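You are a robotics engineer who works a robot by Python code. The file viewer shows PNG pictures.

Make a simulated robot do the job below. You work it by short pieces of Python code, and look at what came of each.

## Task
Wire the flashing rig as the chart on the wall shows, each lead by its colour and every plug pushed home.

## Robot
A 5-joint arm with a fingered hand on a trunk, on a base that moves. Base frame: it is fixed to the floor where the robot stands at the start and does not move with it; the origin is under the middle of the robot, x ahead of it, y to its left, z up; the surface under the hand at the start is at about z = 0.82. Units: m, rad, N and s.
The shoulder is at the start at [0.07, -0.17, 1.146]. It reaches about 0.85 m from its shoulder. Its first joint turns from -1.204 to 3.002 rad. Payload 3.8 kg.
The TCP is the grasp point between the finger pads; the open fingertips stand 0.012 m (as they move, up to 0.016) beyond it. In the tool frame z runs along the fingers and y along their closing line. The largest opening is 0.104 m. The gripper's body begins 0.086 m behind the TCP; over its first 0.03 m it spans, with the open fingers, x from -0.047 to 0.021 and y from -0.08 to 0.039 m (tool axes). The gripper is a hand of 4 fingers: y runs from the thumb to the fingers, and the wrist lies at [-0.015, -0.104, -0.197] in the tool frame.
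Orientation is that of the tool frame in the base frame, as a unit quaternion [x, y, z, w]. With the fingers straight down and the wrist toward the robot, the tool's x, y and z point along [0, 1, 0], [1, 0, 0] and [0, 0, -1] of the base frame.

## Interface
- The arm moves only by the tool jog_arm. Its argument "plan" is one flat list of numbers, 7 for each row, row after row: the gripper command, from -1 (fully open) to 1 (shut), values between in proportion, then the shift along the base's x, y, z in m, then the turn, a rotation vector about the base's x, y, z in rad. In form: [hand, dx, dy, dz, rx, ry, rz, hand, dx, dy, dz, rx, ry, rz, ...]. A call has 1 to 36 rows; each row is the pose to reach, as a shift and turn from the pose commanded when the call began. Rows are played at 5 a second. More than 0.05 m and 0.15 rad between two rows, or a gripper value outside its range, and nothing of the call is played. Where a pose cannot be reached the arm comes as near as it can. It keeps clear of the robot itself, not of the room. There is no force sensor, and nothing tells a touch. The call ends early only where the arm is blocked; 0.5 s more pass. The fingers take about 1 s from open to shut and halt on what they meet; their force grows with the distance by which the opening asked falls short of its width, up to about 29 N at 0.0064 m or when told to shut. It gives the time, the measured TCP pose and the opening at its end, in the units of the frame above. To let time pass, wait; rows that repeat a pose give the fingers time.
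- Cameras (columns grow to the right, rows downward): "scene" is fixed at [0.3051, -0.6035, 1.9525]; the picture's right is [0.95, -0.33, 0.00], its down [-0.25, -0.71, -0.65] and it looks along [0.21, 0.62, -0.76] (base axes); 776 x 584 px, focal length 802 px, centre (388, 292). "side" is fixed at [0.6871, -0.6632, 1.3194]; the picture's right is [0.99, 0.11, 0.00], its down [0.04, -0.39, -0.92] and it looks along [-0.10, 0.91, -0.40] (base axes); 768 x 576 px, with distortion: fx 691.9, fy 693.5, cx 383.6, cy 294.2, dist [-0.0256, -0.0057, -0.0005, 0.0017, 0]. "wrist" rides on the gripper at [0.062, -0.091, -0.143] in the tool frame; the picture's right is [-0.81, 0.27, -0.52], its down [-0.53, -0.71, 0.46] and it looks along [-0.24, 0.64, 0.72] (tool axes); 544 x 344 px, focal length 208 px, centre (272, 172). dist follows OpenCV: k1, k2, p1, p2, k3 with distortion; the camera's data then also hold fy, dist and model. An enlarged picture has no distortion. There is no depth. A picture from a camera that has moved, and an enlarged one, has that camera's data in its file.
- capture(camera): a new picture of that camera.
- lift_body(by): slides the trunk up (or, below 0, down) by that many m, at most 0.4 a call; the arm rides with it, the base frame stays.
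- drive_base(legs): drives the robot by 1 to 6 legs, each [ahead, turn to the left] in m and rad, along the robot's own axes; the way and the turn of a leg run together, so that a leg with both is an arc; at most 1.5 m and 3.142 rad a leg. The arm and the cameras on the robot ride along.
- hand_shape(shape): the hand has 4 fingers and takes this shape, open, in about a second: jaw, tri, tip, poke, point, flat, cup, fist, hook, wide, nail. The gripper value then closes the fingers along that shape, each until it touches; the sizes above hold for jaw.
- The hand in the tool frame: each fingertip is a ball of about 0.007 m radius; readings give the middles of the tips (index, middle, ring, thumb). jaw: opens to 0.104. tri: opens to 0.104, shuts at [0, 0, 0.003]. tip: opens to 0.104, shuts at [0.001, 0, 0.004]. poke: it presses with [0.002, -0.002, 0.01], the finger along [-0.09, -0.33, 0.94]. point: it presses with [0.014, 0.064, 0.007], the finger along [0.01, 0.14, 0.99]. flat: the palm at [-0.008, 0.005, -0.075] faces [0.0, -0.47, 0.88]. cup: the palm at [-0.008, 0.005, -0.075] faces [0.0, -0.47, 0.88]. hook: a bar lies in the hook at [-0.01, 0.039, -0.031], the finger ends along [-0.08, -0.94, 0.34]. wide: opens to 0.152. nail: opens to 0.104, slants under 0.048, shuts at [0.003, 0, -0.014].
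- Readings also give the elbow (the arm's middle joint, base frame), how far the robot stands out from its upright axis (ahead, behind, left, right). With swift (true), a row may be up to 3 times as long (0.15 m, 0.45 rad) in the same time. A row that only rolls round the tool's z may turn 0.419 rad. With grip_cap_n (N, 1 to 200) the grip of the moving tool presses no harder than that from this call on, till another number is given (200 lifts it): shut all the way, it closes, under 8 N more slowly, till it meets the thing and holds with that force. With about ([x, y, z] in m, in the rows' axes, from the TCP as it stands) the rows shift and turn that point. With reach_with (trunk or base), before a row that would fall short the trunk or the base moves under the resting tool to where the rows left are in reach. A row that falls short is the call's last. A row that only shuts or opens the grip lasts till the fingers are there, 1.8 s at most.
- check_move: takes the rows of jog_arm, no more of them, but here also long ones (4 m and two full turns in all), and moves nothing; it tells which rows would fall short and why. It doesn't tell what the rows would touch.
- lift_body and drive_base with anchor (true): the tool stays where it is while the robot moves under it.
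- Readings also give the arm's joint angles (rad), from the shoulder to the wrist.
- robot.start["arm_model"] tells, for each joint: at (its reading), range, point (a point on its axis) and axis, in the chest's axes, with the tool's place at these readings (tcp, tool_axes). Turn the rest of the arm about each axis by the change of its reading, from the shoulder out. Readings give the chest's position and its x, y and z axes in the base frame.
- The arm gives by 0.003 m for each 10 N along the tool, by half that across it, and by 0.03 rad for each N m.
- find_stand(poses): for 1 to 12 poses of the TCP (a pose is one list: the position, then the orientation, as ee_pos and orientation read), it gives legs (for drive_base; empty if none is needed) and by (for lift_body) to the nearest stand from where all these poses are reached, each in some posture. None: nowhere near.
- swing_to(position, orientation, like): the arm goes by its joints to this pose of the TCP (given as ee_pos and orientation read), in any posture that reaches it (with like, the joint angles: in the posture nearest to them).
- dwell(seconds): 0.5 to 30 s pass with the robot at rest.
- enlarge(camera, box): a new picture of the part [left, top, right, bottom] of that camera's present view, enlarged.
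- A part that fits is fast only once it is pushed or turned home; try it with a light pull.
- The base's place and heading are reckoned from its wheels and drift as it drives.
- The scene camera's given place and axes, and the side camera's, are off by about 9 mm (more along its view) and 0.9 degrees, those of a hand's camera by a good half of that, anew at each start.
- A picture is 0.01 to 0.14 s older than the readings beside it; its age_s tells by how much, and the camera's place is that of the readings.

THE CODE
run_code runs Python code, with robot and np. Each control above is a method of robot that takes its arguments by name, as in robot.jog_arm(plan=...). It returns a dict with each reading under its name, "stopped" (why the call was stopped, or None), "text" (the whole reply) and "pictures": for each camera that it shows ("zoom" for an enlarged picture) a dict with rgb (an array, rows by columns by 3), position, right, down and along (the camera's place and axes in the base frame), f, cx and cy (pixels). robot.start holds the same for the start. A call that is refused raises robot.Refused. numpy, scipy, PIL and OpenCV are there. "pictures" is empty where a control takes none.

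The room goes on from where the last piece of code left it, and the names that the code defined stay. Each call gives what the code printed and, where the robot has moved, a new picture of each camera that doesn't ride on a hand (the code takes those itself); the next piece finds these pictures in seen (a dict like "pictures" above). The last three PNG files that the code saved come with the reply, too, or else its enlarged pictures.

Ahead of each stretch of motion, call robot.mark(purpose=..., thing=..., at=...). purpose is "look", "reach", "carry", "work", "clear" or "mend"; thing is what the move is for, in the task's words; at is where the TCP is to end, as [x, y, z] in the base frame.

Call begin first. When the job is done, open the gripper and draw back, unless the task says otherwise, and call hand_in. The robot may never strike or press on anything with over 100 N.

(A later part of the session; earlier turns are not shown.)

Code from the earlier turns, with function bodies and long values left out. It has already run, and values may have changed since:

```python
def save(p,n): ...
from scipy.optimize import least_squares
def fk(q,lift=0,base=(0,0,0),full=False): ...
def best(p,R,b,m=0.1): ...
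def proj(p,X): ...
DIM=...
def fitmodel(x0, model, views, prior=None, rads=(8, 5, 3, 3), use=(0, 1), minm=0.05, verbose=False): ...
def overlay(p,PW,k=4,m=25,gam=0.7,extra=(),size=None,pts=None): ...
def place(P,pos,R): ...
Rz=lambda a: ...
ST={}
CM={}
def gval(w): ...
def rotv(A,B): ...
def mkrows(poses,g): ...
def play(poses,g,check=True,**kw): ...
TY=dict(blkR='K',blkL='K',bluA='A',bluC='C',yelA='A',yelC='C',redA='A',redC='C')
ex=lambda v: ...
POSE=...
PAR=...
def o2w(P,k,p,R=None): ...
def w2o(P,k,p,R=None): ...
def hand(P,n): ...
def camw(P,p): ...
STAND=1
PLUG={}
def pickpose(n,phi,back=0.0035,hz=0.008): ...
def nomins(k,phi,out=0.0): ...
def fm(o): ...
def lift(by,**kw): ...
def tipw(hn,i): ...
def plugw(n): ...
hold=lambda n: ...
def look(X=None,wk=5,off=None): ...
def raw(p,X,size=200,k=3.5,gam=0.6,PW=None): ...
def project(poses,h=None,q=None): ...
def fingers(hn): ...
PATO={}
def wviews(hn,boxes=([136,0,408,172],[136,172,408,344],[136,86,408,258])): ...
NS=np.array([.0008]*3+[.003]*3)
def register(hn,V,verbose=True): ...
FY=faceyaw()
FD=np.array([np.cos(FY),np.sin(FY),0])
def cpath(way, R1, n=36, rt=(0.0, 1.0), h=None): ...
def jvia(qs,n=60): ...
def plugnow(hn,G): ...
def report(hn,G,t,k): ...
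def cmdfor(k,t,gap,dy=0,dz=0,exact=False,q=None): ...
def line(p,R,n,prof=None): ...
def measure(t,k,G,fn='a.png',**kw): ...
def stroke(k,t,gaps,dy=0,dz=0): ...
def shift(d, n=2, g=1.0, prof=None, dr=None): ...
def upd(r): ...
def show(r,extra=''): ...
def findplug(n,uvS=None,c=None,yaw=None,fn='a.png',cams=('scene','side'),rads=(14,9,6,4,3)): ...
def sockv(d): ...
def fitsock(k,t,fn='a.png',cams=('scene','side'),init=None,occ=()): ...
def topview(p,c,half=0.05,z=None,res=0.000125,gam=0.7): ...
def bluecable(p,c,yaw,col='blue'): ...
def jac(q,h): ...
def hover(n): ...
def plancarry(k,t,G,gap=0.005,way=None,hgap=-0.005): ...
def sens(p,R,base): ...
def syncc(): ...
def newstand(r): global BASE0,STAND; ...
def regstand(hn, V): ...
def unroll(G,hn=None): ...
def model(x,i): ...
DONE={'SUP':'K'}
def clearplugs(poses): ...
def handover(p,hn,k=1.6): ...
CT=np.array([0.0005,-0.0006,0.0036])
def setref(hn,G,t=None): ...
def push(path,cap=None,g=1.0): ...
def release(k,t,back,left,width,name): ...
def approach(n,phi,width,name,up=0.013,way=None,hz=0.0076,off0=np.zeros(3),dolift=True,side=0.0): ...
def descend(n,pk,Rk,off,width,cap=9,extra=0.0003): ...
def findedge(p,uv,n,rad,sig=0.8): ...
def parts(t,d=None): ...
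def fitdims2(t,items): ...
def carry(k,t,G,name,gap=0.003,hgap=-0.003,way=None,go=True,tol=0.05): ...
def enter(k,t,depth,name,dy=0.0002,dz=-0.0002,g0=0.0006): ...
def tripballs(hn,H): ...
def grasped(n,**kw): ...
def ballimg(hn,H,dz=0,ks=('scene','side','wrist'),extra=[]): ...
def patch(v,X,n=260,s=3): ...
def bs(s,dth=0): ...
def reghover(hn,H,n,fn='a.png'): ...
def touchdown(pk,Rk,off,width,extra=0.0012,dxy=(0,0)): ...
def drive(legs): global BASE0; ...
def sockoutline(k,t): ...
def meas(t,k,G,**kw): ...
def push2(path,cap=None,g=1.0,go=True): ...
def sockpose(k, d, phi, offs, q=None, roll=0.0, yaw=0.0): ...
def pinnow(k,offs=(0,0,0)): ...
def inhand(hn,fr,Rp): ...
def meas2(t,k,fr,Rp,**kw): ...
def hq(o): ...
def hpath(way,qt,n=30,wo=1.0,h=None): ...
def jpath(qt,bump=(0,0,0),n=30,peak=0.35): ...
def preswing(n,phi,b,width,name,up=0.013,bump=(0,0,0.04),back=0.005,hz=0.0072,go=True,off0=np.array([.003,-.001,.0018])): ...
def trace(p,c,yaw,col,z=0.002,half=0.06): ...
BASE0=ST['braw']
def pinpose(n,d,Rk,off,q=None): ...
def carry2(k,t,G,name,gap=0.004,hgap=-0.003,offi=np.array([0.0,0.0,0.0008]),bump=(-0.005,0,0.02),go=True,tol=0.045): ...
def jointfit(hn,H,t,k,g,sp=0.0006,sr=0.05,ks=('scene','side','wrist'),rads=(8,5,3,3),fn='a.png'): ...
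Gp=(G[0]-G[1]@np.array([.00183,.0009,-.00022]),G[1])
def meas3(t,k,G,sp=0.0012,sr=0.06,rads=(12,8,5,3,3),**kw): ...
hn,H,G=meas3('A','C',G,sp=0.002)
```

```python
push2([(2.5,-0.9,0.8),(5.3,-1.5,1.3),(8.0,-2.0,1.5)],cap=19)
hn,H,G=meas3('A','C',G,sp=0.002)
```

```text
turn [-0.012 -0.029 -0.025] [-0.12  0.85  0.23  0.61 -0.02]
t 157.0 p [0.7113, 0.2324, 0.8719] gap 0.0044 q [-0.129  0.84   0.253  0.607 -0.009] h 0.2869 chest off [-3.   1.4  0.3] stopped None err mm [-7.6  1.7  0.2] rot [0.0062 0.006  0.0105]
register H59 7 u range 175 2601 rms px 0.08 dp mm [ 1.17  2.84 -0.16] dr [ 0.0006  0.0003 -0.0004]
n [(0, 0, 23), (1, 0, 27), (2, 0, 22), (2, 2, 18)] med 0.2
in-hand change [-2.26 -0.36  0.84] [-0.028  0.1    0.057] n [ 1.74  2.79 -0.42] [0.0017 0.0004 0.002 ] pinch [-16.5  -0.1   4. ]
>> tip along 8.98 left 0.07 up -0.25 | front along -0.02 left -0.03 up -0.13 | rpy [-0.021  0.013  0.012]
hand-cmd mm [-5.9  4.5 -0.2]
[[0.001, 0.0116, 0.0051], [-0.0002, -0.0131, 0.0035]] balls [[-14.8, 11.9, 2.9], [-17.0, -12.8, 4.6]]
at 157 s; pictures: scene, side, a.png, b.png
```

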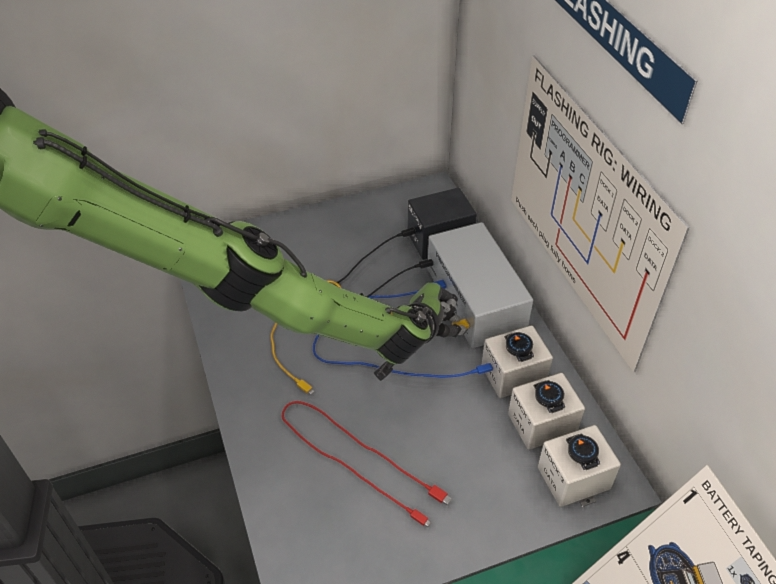

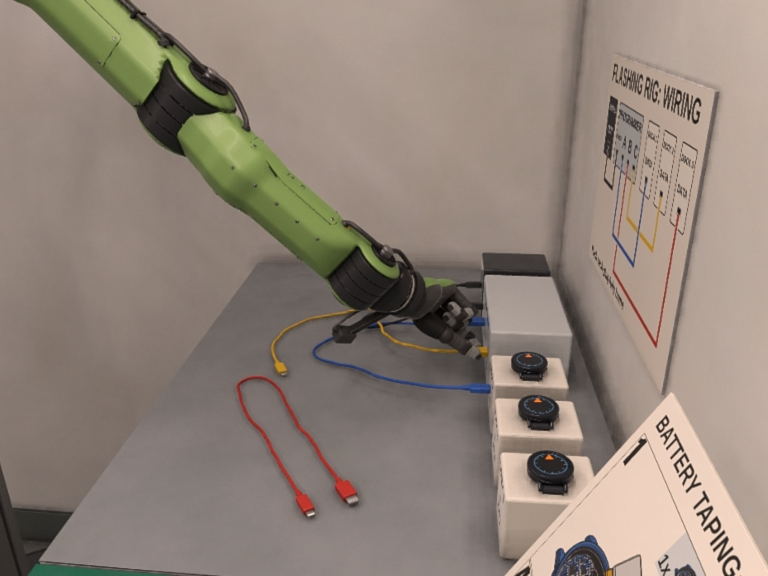

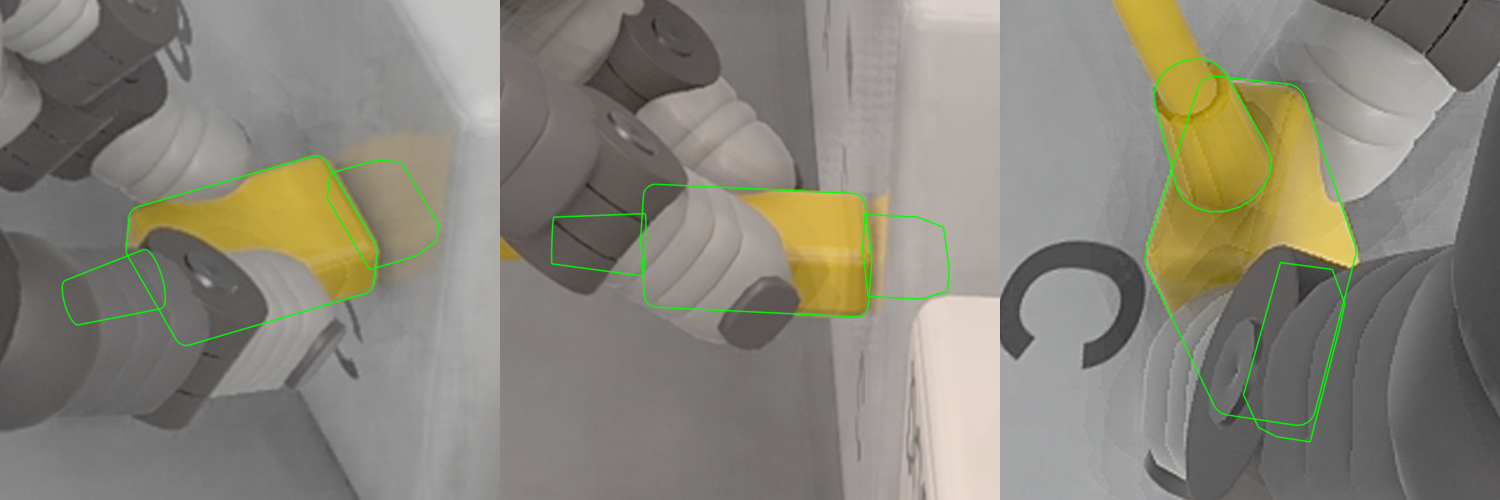

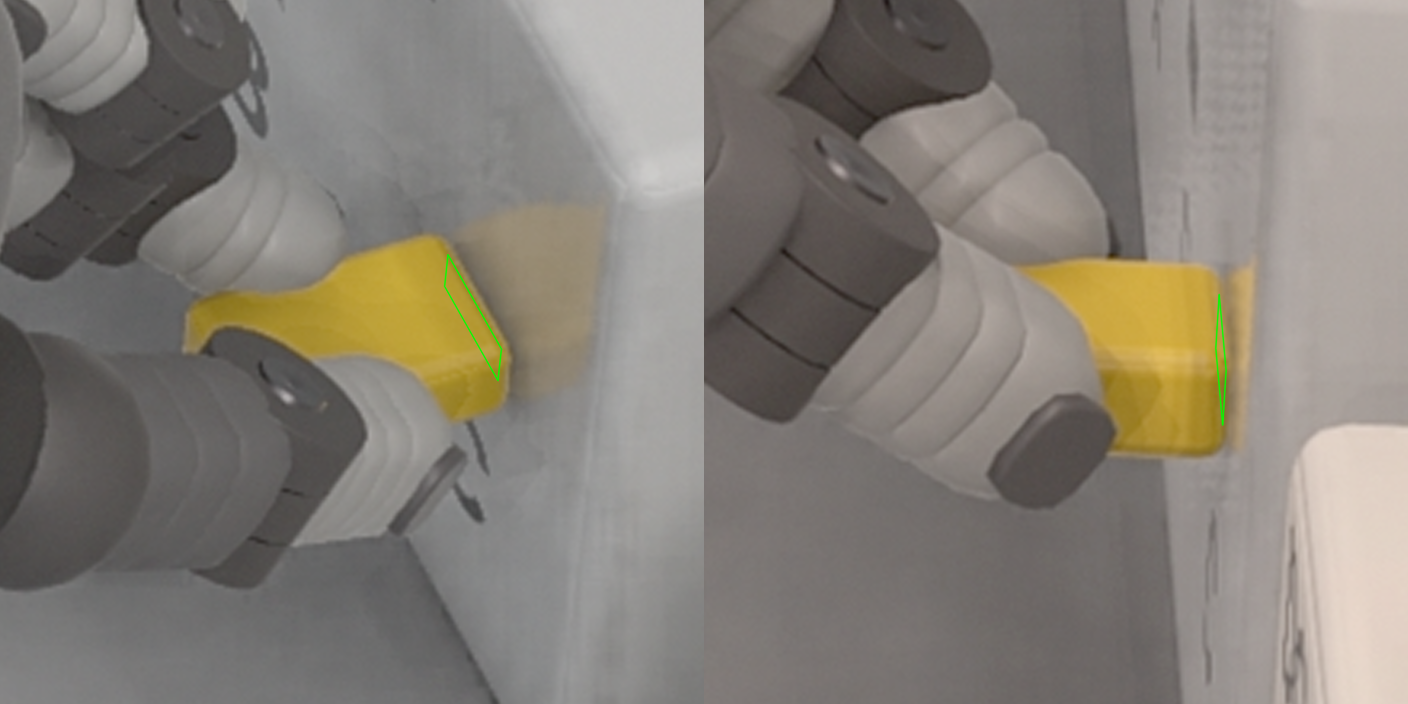

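```python
def release2(k,t,v,width,name):
    v=np.array(v,float)
    robot.mark(purpose='work',thing=name+', light pull',at=(CM['p']+sockv(v*1e-3)).tolist())
    push2([v*0.35,v*0.75,v])
    robot.mark(purpose='clear',thing=name,at=(CM['p']+sockv([-0.006,0,0.02])).tolist())
    play(hold(1)+project([(CM['p']+sockv(d),CM['R']) for d in ([-0.0005,0,0.003],[-0.003,0,0.011],[-0.006,0,0.018])]),[gval(width)]*4)
    DONE[k]=t
release2('C','A',(-7.8,3.5,-1.5),0.026,'wide yellow plug')
x_,ims,V=fitsock('C','A',fn='c.png',cams=('side',))
V=findplug('yelC',fn='a.png')
```

```text
turn [0.003 0.042 0.013] [-0.2   0.86  0.35  0.55  0.05]
CHECK: would fall short: row 1, 2, 3 (row 1: the arm is stretched; short by 0.005 m and 0.0 rad; no clear posture reaches the last pose from here; with reach_with the robot looks for a place from which the rows are in reach)
fingertips at the last pose, as now bent (base frame): [[0.714, 0.245, 0.868], [0.674, 0.231, 0.918], [0.681, 0.23, 0.935], [0.712, 0.22, 0.87]]
Traceback (most recent call last):
  File "code146", line 8, in <module>
    release2('C','A',(-7.8,3.5,-1.5),0.026,'wide yellow plug')
    ~~~~~~~~^^^^^^^^^^^^^^^^^^^^^^^^^^^^^^^^^^^^^^^^^^^^^^^^^^
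  File "code146", line 4, in release2
    push2([v*0.35,v*0.75,v])
    ~~~~~^^^^^^^^^^^^^^^^^^^
  File "code120", line 9, in push2
    if go: return play(ps,g,**({} if cap is None else dict(grip_cap_n=cap)))
                  ~~~~^^^^^^^^^^^^^^^^^^^^^^^^^^^^^^^^^^^^^^^^^^^^^^^^^^^^^^
  File "code21", line 16, in play
    if 'every row is in reach' not in c['text']: print('CHECK:',c['text']); raise RuntimeError('not in reach')
                                                                            ^^^^^^^^^^^^^^^^^^^^^^^^^^^^^^^^^^
RuntimeError: not in reach
at 157 s; pictures: scene, side
```

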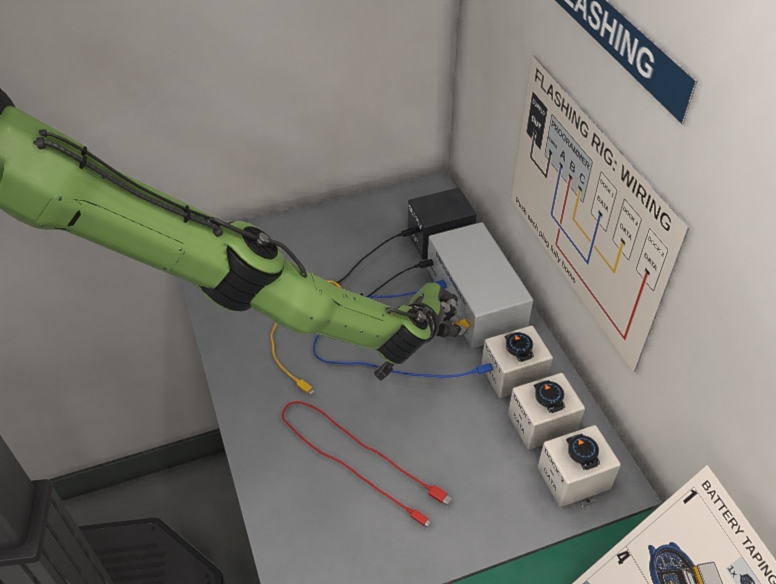

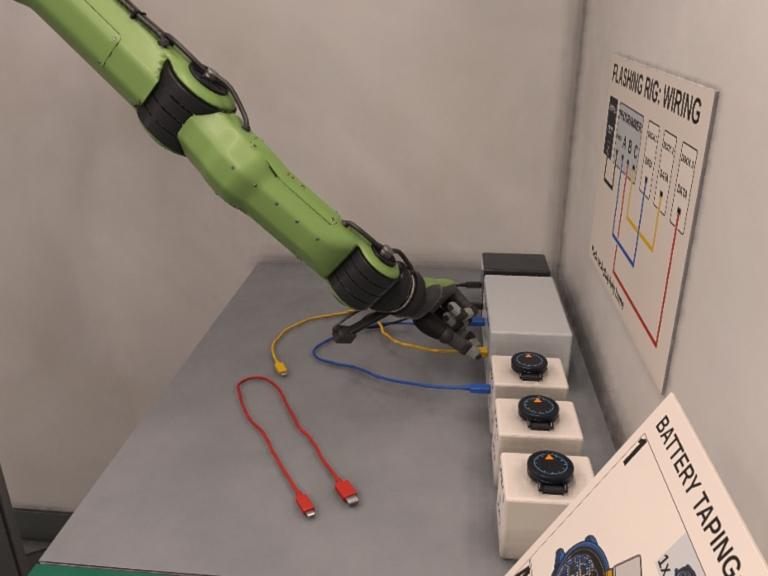

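```python
def rowsok(ps,g=1.0):
    c=robot.check_move(plan=mkrows(ps,g));return 'every row is in reach' in c['text'],c['text'][:110]
def push2(path,cap=None,g=1.0,go=True):
    pin=CM['p']+CM['R']@CT;B=Rz(FY-PAR['st%d'%STAND][2])
    for fr in (0.5,1.0,1.5,0.0,2.0):
        base=np.array(BASE0)+fr*(np.array(ST['braw'])-np.array(BASE0));ps=[];q=ST['q']
        for d in path:
            d=np.r_[d,np.zeros(6-len(d))];R=ex(B@d[3:6])@CM['R'];tgt=pin+sockv(d[:3]*1e-3)
            def f(x):
                a,b=fk(x,ST['h'],base);return np.r_[a+b@CT-tgt,0.01*np.array([1,0.4,0.8])*(B.T@rotv(b,R))]
            q=least_squares(f,q,xtol=1e-12,ftol=1e-12,gtol=1e-14).x;ps.append(fk(q,ST['h'],base))
        ok,tx=rowsok(ps,g);print(fr,ok,'turn',(B.T@rotv(ps[-1][1],CM['R'])).round(3),q.round(2),'' if ok else tx)
        if ok: break
    if go: return play(ps,g,**({} if cap is None else dict(grip_cap_n=cap)))
v=np.array((-7.8,3.5,-1.5));push2([v*0.35,v*0.75,v],go=False);print(ST['braw'],BASE0,ST['r']['chest axes'])
```

```text
0.5 False turn [0.003 0.029 0.011] [-0.17  0.85  0.31  0.57  0.02] would fall short: row 1, 2, 3 (row 1: the arm is stretched; short by 0.005 m and 0.017 rad; no clear posture r
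1.0 False turn [0.003 0.013 0.008] [-0.14  0.84  0.26  0.6  -0.  ] would fall short: row 1, 2, 3 (row 1: the arm is stretched; short by 0.005 m and 0.017 rad; no clear posture r
1.5 False turn [0.001 0.001 0.002] [-0.11  0.84  0.22  0.61 -0.03] would fall short: row 1, 2, 3 (row 1: the arm is stretched; short by 0.005 m and 0.035 rad; no clear posture r
0.0 False turn [0.003 0.042 0.013] [-0.2   0.86  0.35  0.55  0.05] would fall short: row 1, 2, 3 (row 1: the arm is stretched; short by 0.005 m and 0.0 rad; no clear posture rea
2.0 False turn [-0.004 -0.004 -0.007] [-0.1   0.84  0.21  0.61 -0.03] would fall short: row 1, 2, 3 (row 1: the arm is stretched; short by 0.005 m and 0.035 rad; no clear posture r
(np.float64(-0.06607572), np.float64(0.16447888), np.float64(1.3827946736710723)) (np.float64(-0.06307536), np.float64(0.16307876), np.float64(1.3824812634306058)) [[0.1869, 0.9824, -0.0003], [-0.9824, 0.1869, -0.003], [-0.0029, 0.0008, 1.0]]
at 157 s; pictures: scene, side
```

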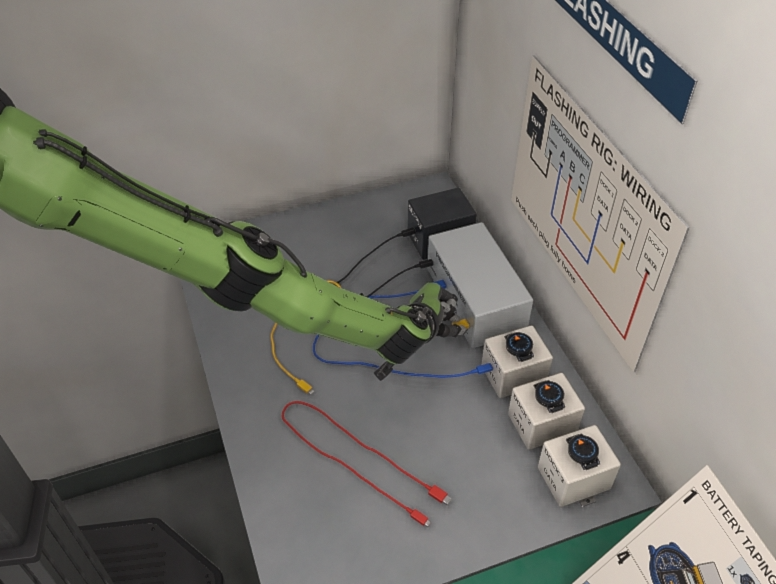

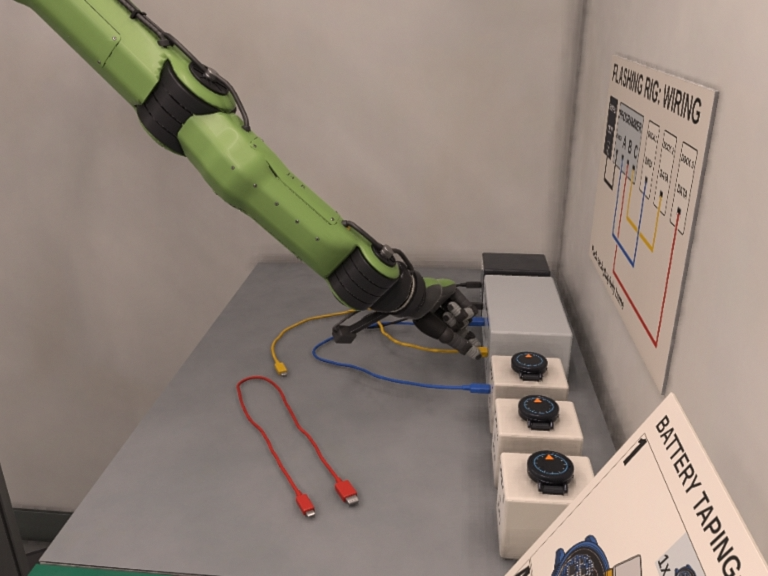

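```python
for d in ([0,0,0],[-0.003,0,0],[-0.006,0,0],[-0.008,0.003,0],[-0.008,0.003,0.003],[0,0,0.003],[-0.012,0.003,0.003]):
    for ry in (0,0.02,0.04,0.07):
        c=robot.check_move(plan=[1.0]+d+[0,ry,0]);print(d,ry,c['text'].split('\n')[0][:150])
```

```text
[0, 0, 0] 0 every row is in reach
[0, 0, 0] 0.02 every row is in reach
[0, 0, 0] 0.04 every row is in reach
[0, 0, 0] 0.07 every row is in reach
[-0.003, 0, 0] 0 would fall short: row 1 (row 1: the arm is stretched; short by 0.005 m and 0.0 rad; no clear posture reaches the last pose from here; with reach_with 
[-0.003, 0, 0] 0.02 would fall short: row 1 (row 1: the arm is stretched; short by 0.005 m and 0.017 rad; no clear posture reaches the last pose from here; with reach_wit
[-0.003, 0, 0] 0.04 every row is in reach
[-0.003, 0, 0] 0.07 every row is in reach
[-0.006, 0, 0] 0 would fall short: row 1 (row 1: the arm is stretched; short by 0.008 m and 0.0 rad; no clear posture reaches the last pose from here; with reach_with 
[-0.006, 0, 0] 0.02 would fall short: row 1 (row 1: the arm is stretched; short by 0.008 m and 0.017 rad; no clear posture reaches the last pose from here; with reach_wit
[-0.006, 0, 0] 0.04 would fall short: row 1 (row 1: the arm is stretched; short by 0.008 m and 0.035 rad; no clear posture reaches the last pose from here; with reach_wit
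[-0.006, 0, 0] 0.07 every row is in reach
[-0.008, 0.003, 0] 0 would fall short: row 1 (row 1: the arm is stretched; short by 0.01 m and 0.0 rad; no clear posture reaches the last pose from here; with reach_with t
[-0.008, 0.003, 0] 0.02 would fall short: row 1 (row 1: the arm is stretched; short by 0.01 m and 0.017 rad; no clear posture reaches the last pose from here; with reach_with
[-0.008, 0.003, 0] 0.04 would fall short: row 1 (row 1: the arm is stretched; short by 0.01 m and 0.035 rad; no clear posture reaches the last pose from here; with reach_with
[-0.008, 0.003, 0] 0.07 every row is in reach
[-0.008, 0.003, 0.003] 0 would fall short: row 1 (row 1: the arm is stretched; short by 0.011 m and 0.0 rad; no clear posture reaches the last pose from here; with reach_with 
[-0.008, 0.003, 0.003] 0.02 would fall short: row 1 (row 1: the arm is stretched; short by 0.011 m and 0.017 rad; no clear posture reaches the last pose from here; with reach_wit
[-0.008, 0.003, 0.003] 0.04 would fall short: row 1 (row 1: the arm is stretched; short by 0.011 m and 0.035 rad; no clear posture reaches the last pose from here; with reach_wit
[-0.008, 0.003, 0.003] 0.07 would fall short: row 1 (row 1: the arm is stretched; short by 0.011 m and 0.07 rad; no clear posture reaches the last pose from here; with reach_with
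[0, 0, 0.003] 0 would fall short: row 1 (row 1: the arm is stretched; short by 0.005 m and 0.0 rad; no clear posture reaches the last pose from here; with reach_with 
[0, 0, 0.003] 0.02 would fall short: row 1 (row 1: the arm is stretched; short by 0.005 m and 0.017 rad; no clear posture reaches the last pose from here; with reach_wit
[0, 0, 0.003] 0.04 every row is in reach
[0, 0, 0.003] 0.07 every row is in reach
[-0.012, 0.003, 0.003] 0 would fall short: row 1 (row 1: the arm is stretched; short by 0.015 m and 0.0 rad; no clear posture reaches the last pose from here; with reach_with 
[-0.012, 0.003, 0.003] 0.02 would fall short: row 1 (row 1: the arm is stretched; short by 0.015 m and 0.017 rad; no clear posture reaches the last pose from here; with reach_wit
[-0.012, 0.003, 0.003] 0.04 would fall short: row 1 (row 1: the arm is stretched; short by 0.015 m and 0.035 rad; no clear posture reaches the last pose from here; with reach_wit
[-0.012, 0.003, 0.003] 0.07 would fall short: row 1 (row 1: the arm is stretched; short by 0.015 m and 0.07 rad; no clear posture reaches the last pose from here; with reach_with
at 157 s; pictures: scene, side
```

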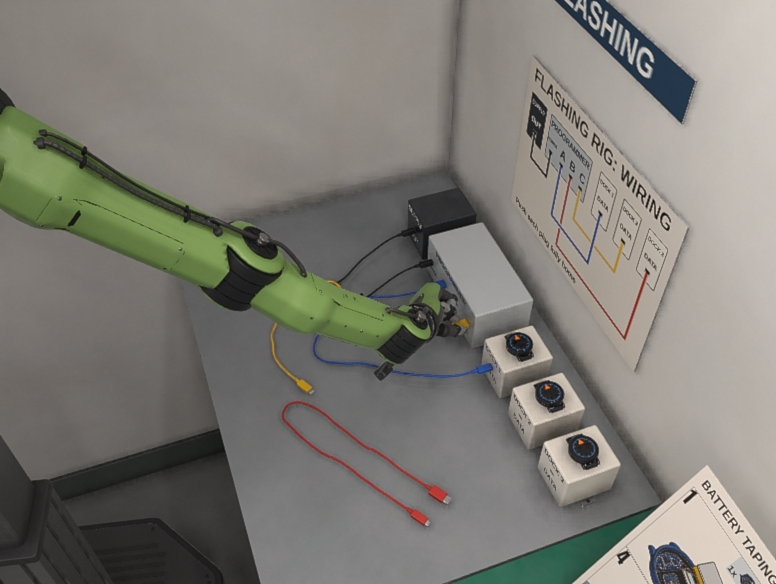

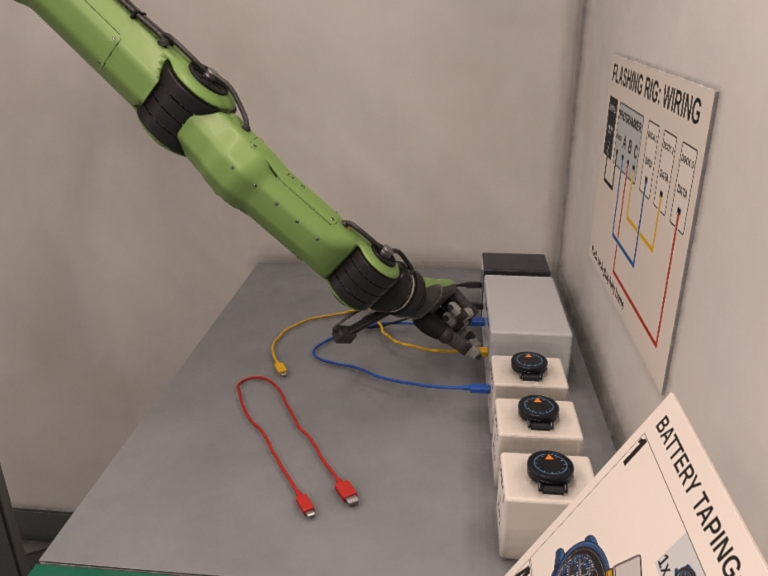

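```python
def push3(path,cap=None,g=1.0,go=True,w=(1,0.4,0.8),frs=(0.0,-0.5,-1.0,0.5,1.0,-1.5)):
    pin=CM['p']+CM['R']@CT;B=Rz(FY-PAR['st%d'%STAND][2])
    for fr in frs:
        base=np.array(BASE0)+fr*(np.array(ST['braw'])-np.array(BASE0));ps=[];q=ST['q']
        for d in path:
            d=np.r_[d,np.zeros(6-len(d))];R=ex(B@d[3:6])@CM['R'];tgt=pin+sockv(d[:3]*1e-3)
            def f(x):
                a,b=fk(x,ST['h'],base);return np.r_[a+b@CT-tgt,0.01*np.array(w)*(B.T@rotv(b,R))]
            q=least_squares(f,q,xtol=1e-12,ftol=1e-12,gtol=1e-14).x;ps.append(fk(q,ST['h'],base))
        ok,tx=rowsok(ps,g);print(fr,ok,'turn',(B.T@rotv(ps[-1][1],CM['R'])).round(3),q.round(2),'' if ok else tx)
        if ok: break
    if go: return play(ps,g,**({} if cap is None else dict(grip_cap_n=cap)))
push2=push3
pth=[np.r_[v*0.35,0,0.04,0],np.r_[v*0.75,0,0.06,0],np.r_[v,0,0.075,0]]
push3(pth,go=False,w=(0.6,1,0.8))
```

```text
0.0 False turn [-0.002  0.068 -0.01 ] [-0.23  0.87  0.42  0.49  0.1 ] would fall short: row 1, 2 (row 1: the arm is stretched; short by 0.005 m and 0.035 rad; no clear posture reac
-0.5 True turn [-0.001  0.072 -0.004] [-0.24  0.87  0.43  0.48  0.1 ]
at 157 s; pictures: scene, side
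```

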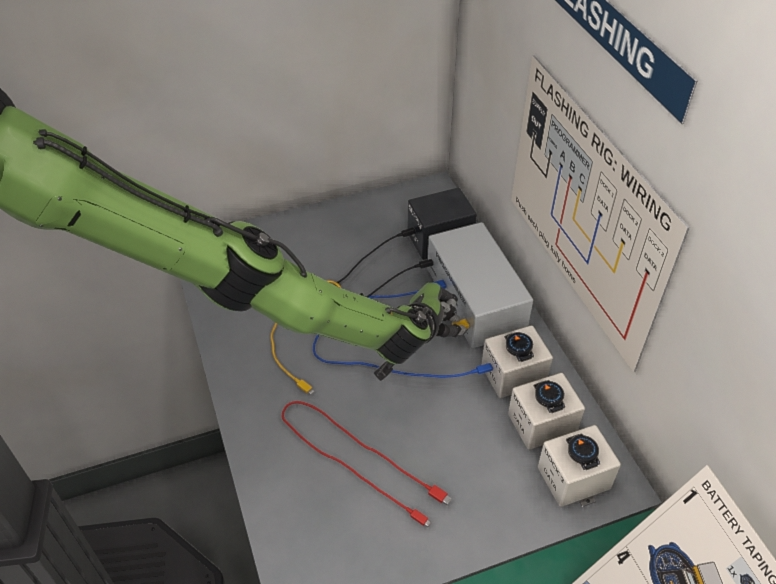

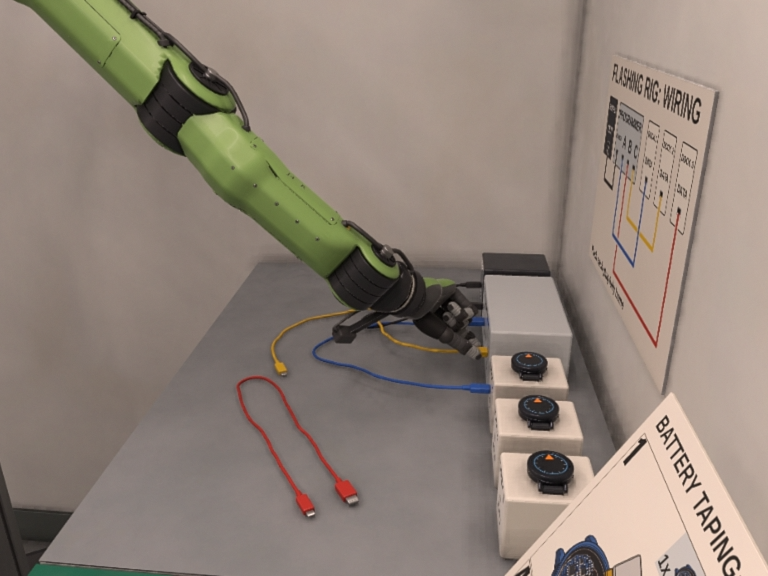

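```python
robot.mark(purpose='work',thing='wide yellow plug, light pull',at=(CM['p']+sockv(v*1e-3)).tolist())
push3(pth,w=(0.6,1,0.8),frs=(-0.5,))
def letgo(k,t,width,name):
    robot.mark(purpose='clear',thing=name,at=(CM['p']+sockv([-0.006,0,0.02])).tolist())
    rel=[[-0.0005,0,0.003],[-0.003,0,0.011],[-0.006,0,0.018]]
    for ex_ in (0,0.02,0.05):
        ps=hold(1)+project([(CM['p']+sockv(d),CM['R']) for d in rel]) if ex_==0 else hold(1)+project([(CM['p']+sockv(d),CM['R']) for d in rel],h=ST['h']-ex_*0.1)
        if rowsok(ps,gval(width))[0]: break
    play(ps,[gval(width)]*4);DONE[k]=t
letgo('C','A',0.026,'wide yellow plug')
x_,ims,V=fitsock('C','A',fn='c.png',cams=('side',))
V=findplug('yelC',fn='a.png')
```

```text
-0.5 True turn [-0.001  0.072 -0.004] [-0.24  0.87  0.43  0.48  0.1 ] 
t 158.0 p [0.7114, 0.2331, 0.8724] gap 0.0044 q [-0.262  0.88   0.461  0.469  0.119] h 0.285 chest off [ 0.1 -1.1 -0.4] stopped None err mm [ 0.2 -0.7  2.1] rot [-0.0029  0.0036  0.004 ]
t 160.2 p [0.706, 0.2325, 0.889] gap 0.0272 q [-0.433  0.956  0.667  0.387  0.265] h 0.2864 chest off [0.9 0.2 0. ] stopped None err mm [ 0.8 -1.   0.7] rot [-0.0027  0.0027 -0.0023]
C front (along,left,up) mm [-0.06 -0.05 -0.18] rpy [-0.017  0.003  0.012]
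yelC (array([0.439 , 0.2091, 0.8235]), np.float64(-1.0585832889093212)) moved mm [-0.2 -0.9  0. ] 0.035
at 160 s; pictures: scene, side, c.png, a.png
```

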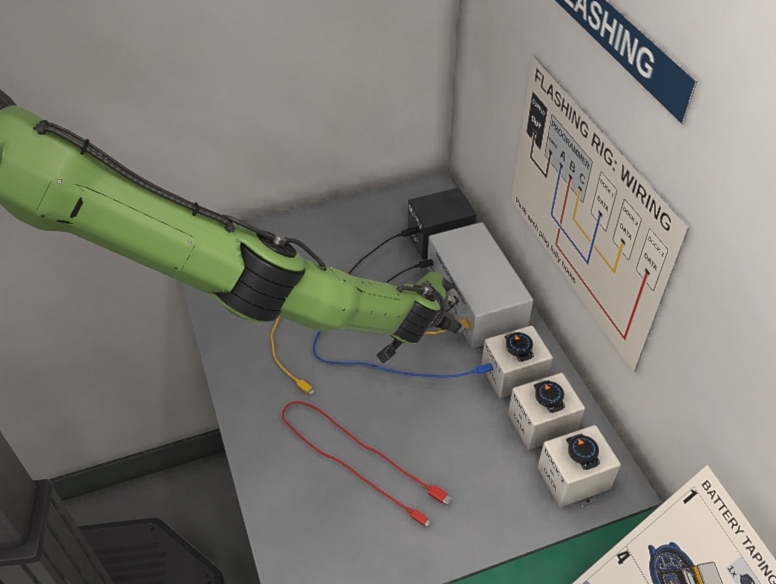

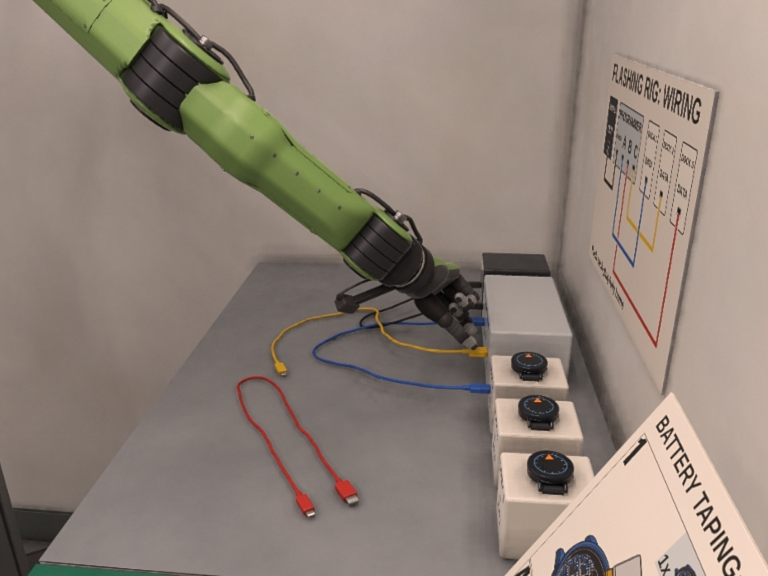

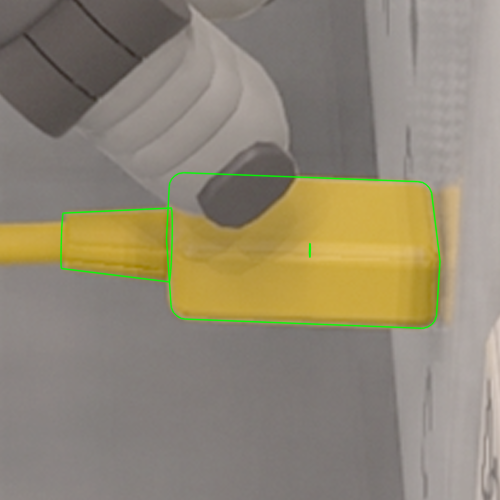

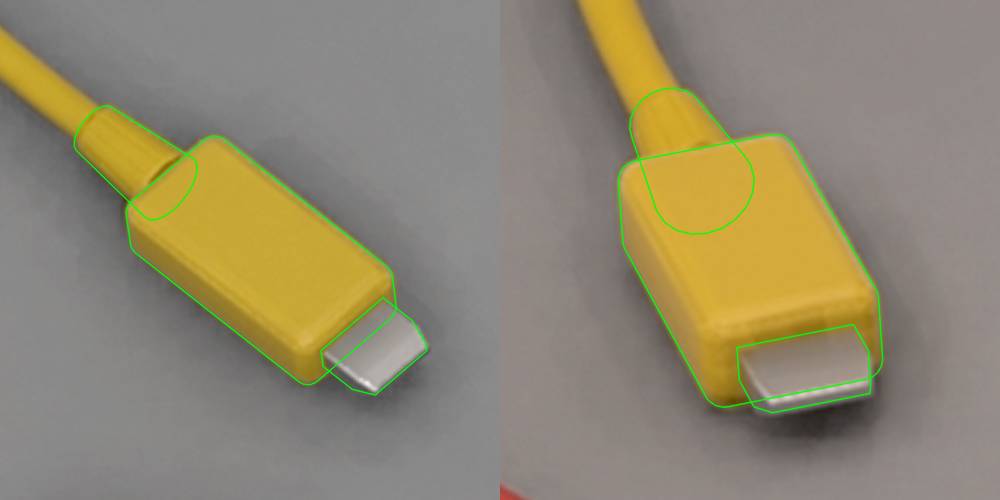

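```python
def arc(b,s,dth):
    b=np.array(b,float)
    if abs(dth)<1e-6: return np.array([b[0]+s*np.cos(b[2]),b[1]+s*np.sin(b[2]),b[2]])
    ch=s*np.sin(dth/2)/(dth/2);return np.array([b[0]+ch*np.cos(b[2]+dth/2),b[1]+ch*np.sin(b[2]+dth/2),b[2]+dth])
def hq(o): return '%.3f q1 %5.2f q4 %.2f q6 %5.2f'%(o['h'],o['q'][0],o['q'][2],o['q'][3]) if o else ' '*31
for dth in (0.12,0.2,0.3):
    for s in (0.0,-0.04,-0.08,-0.12):
        b=arc(ST['base'],s,dth);print('%.2f %5.2f'%(dth,s),*[hq(best(*pickpose('yelC',f,back=0.006),b,0.03))+' |' for f in (0.8,0.87,0.95)])
b1=arc(ST['base'],-0.06,0.2);print(b1)
for dth in (0,-0.1,-0.2):
    for s in (-0.22,-0.28,-0.34):
        b=arc(b1,s,dth);ss=sens(*nomins('D2',0.82,-0.004),b);print('%.2f %5.2f'%(dth,s),b.round(3),*[hq(best(*nomins('D2',f,-0.004),b,0.03))+' |' for f in (0.78,0.87)],ss[-1] if ss else None)
```

```text
0.12  0.00 0.097 q1 -1.01 q4 2.29 q6 -1.87 | 0.079 q1 -0.97 q4 2.31 q6 -1.97 |                                 |
0.12 -0.04 0.093 q1 -0.83 q4 2.25 q6 -1.92 |                                 |                                 |
0.12 -0.08                                 |                                 |                                 |
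0.12 -0.12                                 |                                 |                                 |
0.20  0.00 0.116 q1 -1.09 q4 2.23 q6 -1.81 | 0.101 q1 -1.05 q4 2.25 q6 -1.91 |                                 |
0.20 -0.04 0.118 q1 -0.91 q4 2.18 q6 -1.85 | 0.100 q1 -0.88 q4 2.21 q6 -1.95 |                                 |
0.20 -0.08 0.113 q1 -0.75 q4 2.14 q6 -1.90 |                                 |                                 |
0.20 -0.12 0.100 q1 -0.60 q4 2.11 q6 -1.95 |                                 |                                 |
0.30  0.00                                 |                                 | 0.108 q1 -1.09 q4 2.19 q6 -1.93 |
0.30 -0.04 0.143 q1 -0.99 q4 2.10 q6 -1.78 | 0.129 q1 -0.97 q4 2.12 q6 -1.87 | 0.110 q1 -0.94 q4 2.14 q6 -1.97 |
0.30 -0.08 0.145 q1 -0.84 q4 2.05 q6 -1.81 | 0.128 q1 -0.82 q4 2.07 q6 -1.91 |                                 |
0.30 -0.12 0.140 q1 -0.70 q4 2.01 q6 -1.86 | 0.120 q1 -0.68 q4 2.04 q6 -1.95 |                                 |
[-0.0684  0.1034  1.5825]
0.00 -0.22 [-0.066 -0.117  1.582] 0.246 q1 -0.25 q4 0.18 q6  0.66 |                                 | rad/10mm 0.054
0.00 -0.28 [-0.065 -0.177  1.582] 0.241 q1 -0.29 q4 0.43 q6  0.43 | 0.253 q1 -0.08 q4 0.17 q6  0.56 | rad/10mm 0.066
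0.00 -0.34 [-0.064 -0.237  1.582] 0.202 q1 -0.39 q4 0.72 q6  0.19 | 0.238 q1 -0.12 q4 0.44 q6  0.32 | rad/10mm 0.037
-0.10 -0.22 [-0.077 -0.116  1.482] 0.226 q1 -0.36 q4 0.52 q6  0.45 | 0.244 q1 -0.17 q4 0.31 q6  0.55 | rad/10mm 0.054
-0.10 -0.28 [-0.079 -0.176  1.482] 0.187 q1 -0.44 q4 0.78 q6  0.23 | 0.222 q1 -0.22 q4 0.58 q6  0.31 | rad/10mm 0.039
-0.10 -0.34 [-0.081 -0.236  1.482] 0.118 q1 -0.56 q4 1.00 q6  0.06 | 0.150 q1 -0.38 q4 0.93 q6  0.04 | rad/10mm 0.038
-0.20 -0.22 [-0.088 -0.115  1.382] 0.173 q1 -0.47 q4 0.83 q6  0.28 | 0.205 q1 -0.30 q4 0.70 q6  0.32 | rad/10mm 0.042
-0.20 -0.28 [-0.093 -0.175  1.382] 0.111 q1 -0.57 q4 1.02 q6  0.12 | 0.137 q1 -0.42 q4 0.98 q6  0.09 | rad/10mm 0.046
-0.20 -0.34 [-0.098 -0.235  1.382] 0.041 q1 -0.67 q4 1.10 q6  0.05 | 0.048 q1 -0.57 q4 1.15 q6 -0.05 | rad/10mm 0.124
at 160 s; pictures: none, as the robot has not moved
```

```python
PHI=0.9;leg=[-0.03,0.28];b=arc(ST['base'],*leg)
hT,poses=preswing('yelC',PHI,b,0.022,'narrow yellow plug',back=0.006,off0=np.array([0.0,0,.001]),up=0.016)
r=drive([leg])
pk,Rk=pickpose('yelC',PHI,back=0.006,hz=0.0072);o=best(pk,Rk,ST['base'],0.03);print(fm(o) if o else None)
dz=pk[2]+0.016-CM['p'][2];print(dz,ST['h']+dz,(pk-CM['p']).round(3))
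lift(dz);BASE0=ST['braw'];ST['base']=BASE0
hn,H=look(X=(PLUG['yelC'][0]+o2w(PAR,STAND,ST['p']))/2,wk=4);H['V']=wviews(hn);regstand(hn,H['V']);register(hn,H['V']);Hh=H
save(ballimg(hn,H,extra=plugw('yelC')),'b.png')
off=reghover(hn,Hh,'yelC');pk,Rk=pickpose('yelC',PHI,back=0.006,hz=0.0072);o=best(pk,Rk,ST['base'],0.02);print('to go',(pk-CM['p']-off)*1e3,fm(o) if o else None)
```

```text
([-0.98, 0.99, 2.16, -1.91, 1.45], 0.116) 14 0.09680119937609583 ((np.float64(0.0205), 0, 0, 1), (np.float64(0.0602), 0, 0)) (0.0108, 0, 0, 'C')
[[0.709 0.215 0.888]
 [0.679 0.208 0.9  ]
 [0.634 0.193 0.913]
 [0.588 0.176 0.926]
 [0.541 0.156 0.943]
 [0.492 0.132 0.969]
 [0.449 0.109 1.004]]
t 163.6 p [0.4368, 0.1126, 1.0139] gap 0.0201 q [-1.018  1.033  2.208 -1.962  1.487] h 0.2844 chest off [ 1.4 -0.3  0. ] stopped None err mm [-0.6 -3.3 -1.3] rot [-0.0007 -0.0026  0.0011]
q want [-1.009  1.03   2.199 -1.956  1.479]
None [-0.0632, 0.1278, 1.659] 165.2
cmd - reading mm [-0.5  1.5  0.3]
([-0.97, 1.0, 2.16, -1.92, 1.43], 0.114)
-0.16963718691711271 0.11406281308288735 [ 0.     0.007 -0.186]
t 167.6 p [0.428, 0.2188, 0.8472] gap 0.0201 q [-1.016  1.031  2.208 -1.96   1.485] h 0.1171 chest off [-0.1  1.1  0.2] stopped None err mm [-1.2 -0.3  1.6] rot [ 0.0006  0.0048 -0.0007]
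stand [ 0.0047 -0.0161 -0.0252] change [ 0.0009 -0.0018  0.0009] n 22 rms 0.03 [ 0.     -0.     -0.0001  0.0001  0.0001 -0.    ]
register H60 22 u range 395 4246 rms px 0.03 dp mm [ 0.02 -0.03 -0.05] dr [ 0.0001  0.0001 -0.    ]
n [(0, 0, 64), (0, 2, 22)] med 0.1
n [ 0.06 -0.07 -0.77] [ 0.0002 -0.0023  0.0001]
hand-cmd mm [-1.1 -0.4  0.9] [ 0.0008  0.0025 -0.0006]
to go [  0.5602   9.3738 -16.8653] ([-0.96, 0.99, 2.16, -1.92, 1.43], 0.113)
at 168 s; pictures: scene, side, b.png, a.png
```

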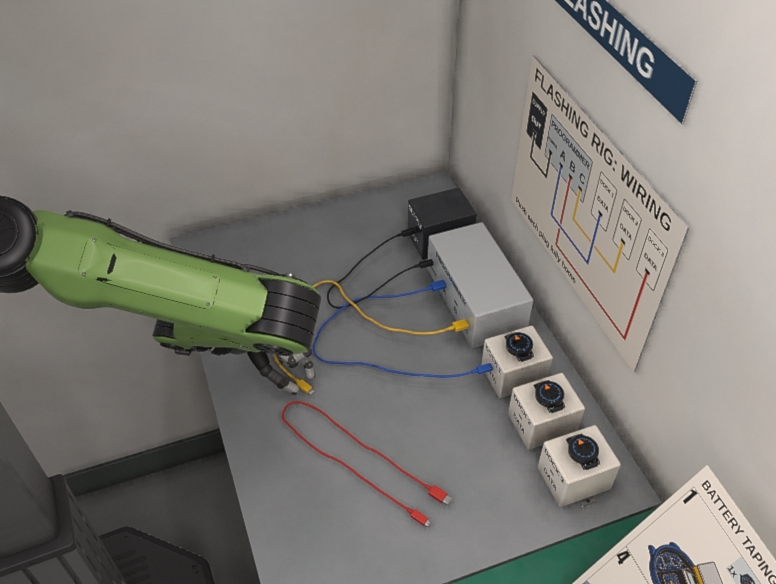

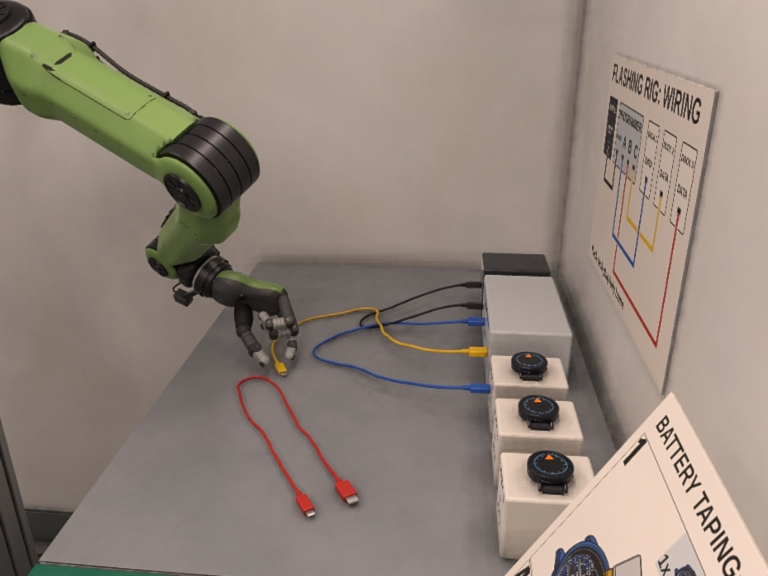

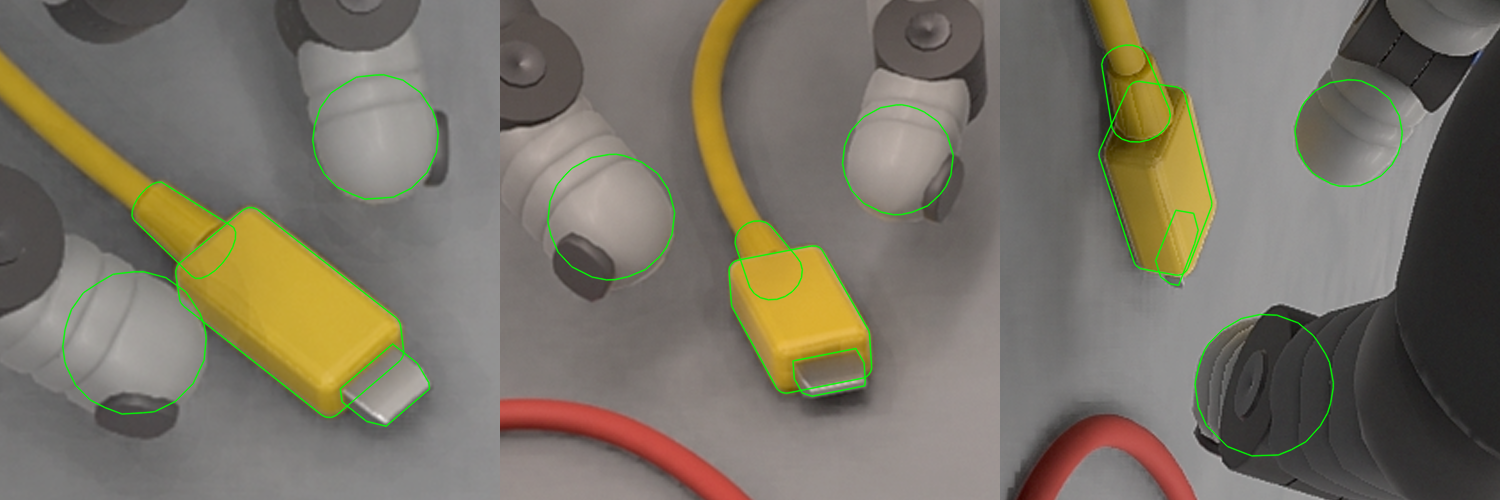

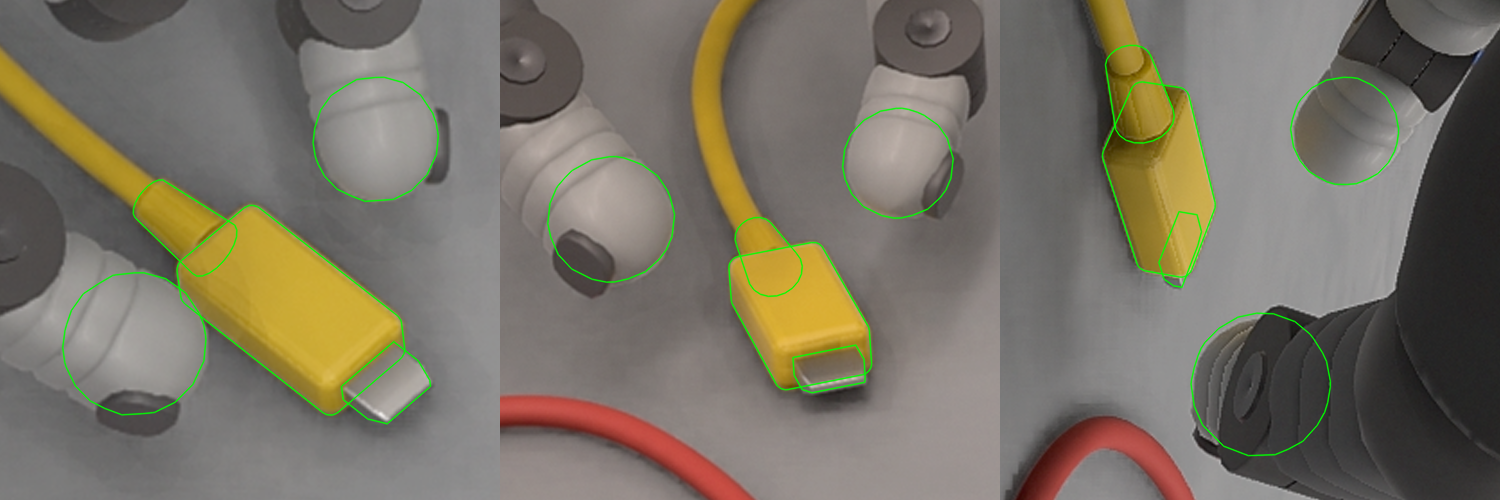

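```python
def down(n,Rk,off,width,back,zs=(18.5,11,6.2),cap=5):
    c,yaw=PLUG[n];pw=o2w(PAR,STAND,CM['p']+off+CM['R']@CT);d0=(pw-c)@Rz(yaw)*1e3;print('from',d0.round(1))
    ps=[]
    for a,z in zip((0.7,1,1),zs):
        d=(d0[0]+(-back-d0[0])*a,d0[1]*(1-a),z);ps.append(pinpose(n,d,Rk,off));print(np.round(d,1),pinpose.er.round(3),pinpose.q.round(2))
    play(ps,gval(width),grip_cap_n=cap)
    hn,H=look();H['V']=wviews(hn);register(hn,H['V']);o_=reghover(hn,H,n)
    print('balls in plug frame (z over bench)',[(((tipw(hn,i)-c)@Rz(yaw)+[0,0,DIM[TY[n]]['H']/2])*1e3).round(1) for i in (0,3)]);return hn,H
hn,H=down('yelC',Rk,off,0.022,6.5)
```

```text
from [ 1.8 -5.2 20.3]
[-4.  -1.6 18.5] [ 0.006 -0.018  0.006] [-0.98  1.01  2.18 -1.95  1.44]
[-6.5 -0.  11. ] [-0.  0. -0.] [-0.96  0.99  2.16 -1.92  1.43]
[-6.5 -0.   6.2] [-0.004  0.012 -0.004] [-0.96  0.99  2.15 -1.9   1.43]
t 168.5 p [0.4283, 0.2281, 0.83] gap 0.0196 q [-0.951  0.984  2.152 -1.916  1.424] h 0.1173 chest off [-0.4  0.   0. ] stopped None err mm [-1.2 -0.8  2.3] rot [-0.0023 -0.0032 -0.0003]
register H61 21 u range 395 4246 rms px 0.04 dp mm [-0.84  0.31 -0.24] dr [-0.0008  0.0004 -0.0017]
n [(0, 0, 46), (0, 2, 26)] med 0.21
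n [-0.89  0.19 -0.45] [-0.0008 -0.0003 -0.0014]
hand-cmd mm [-2.1 -0.6  1.8] [-0.0031 -0.0034 -0.0017]
balls in plug frame (z over bench) [array([-6.5, 18. ,  6.8]), array([ -7. , -18.8,   7.6])]
at 168 s; pictures: scene, side, a.png
```

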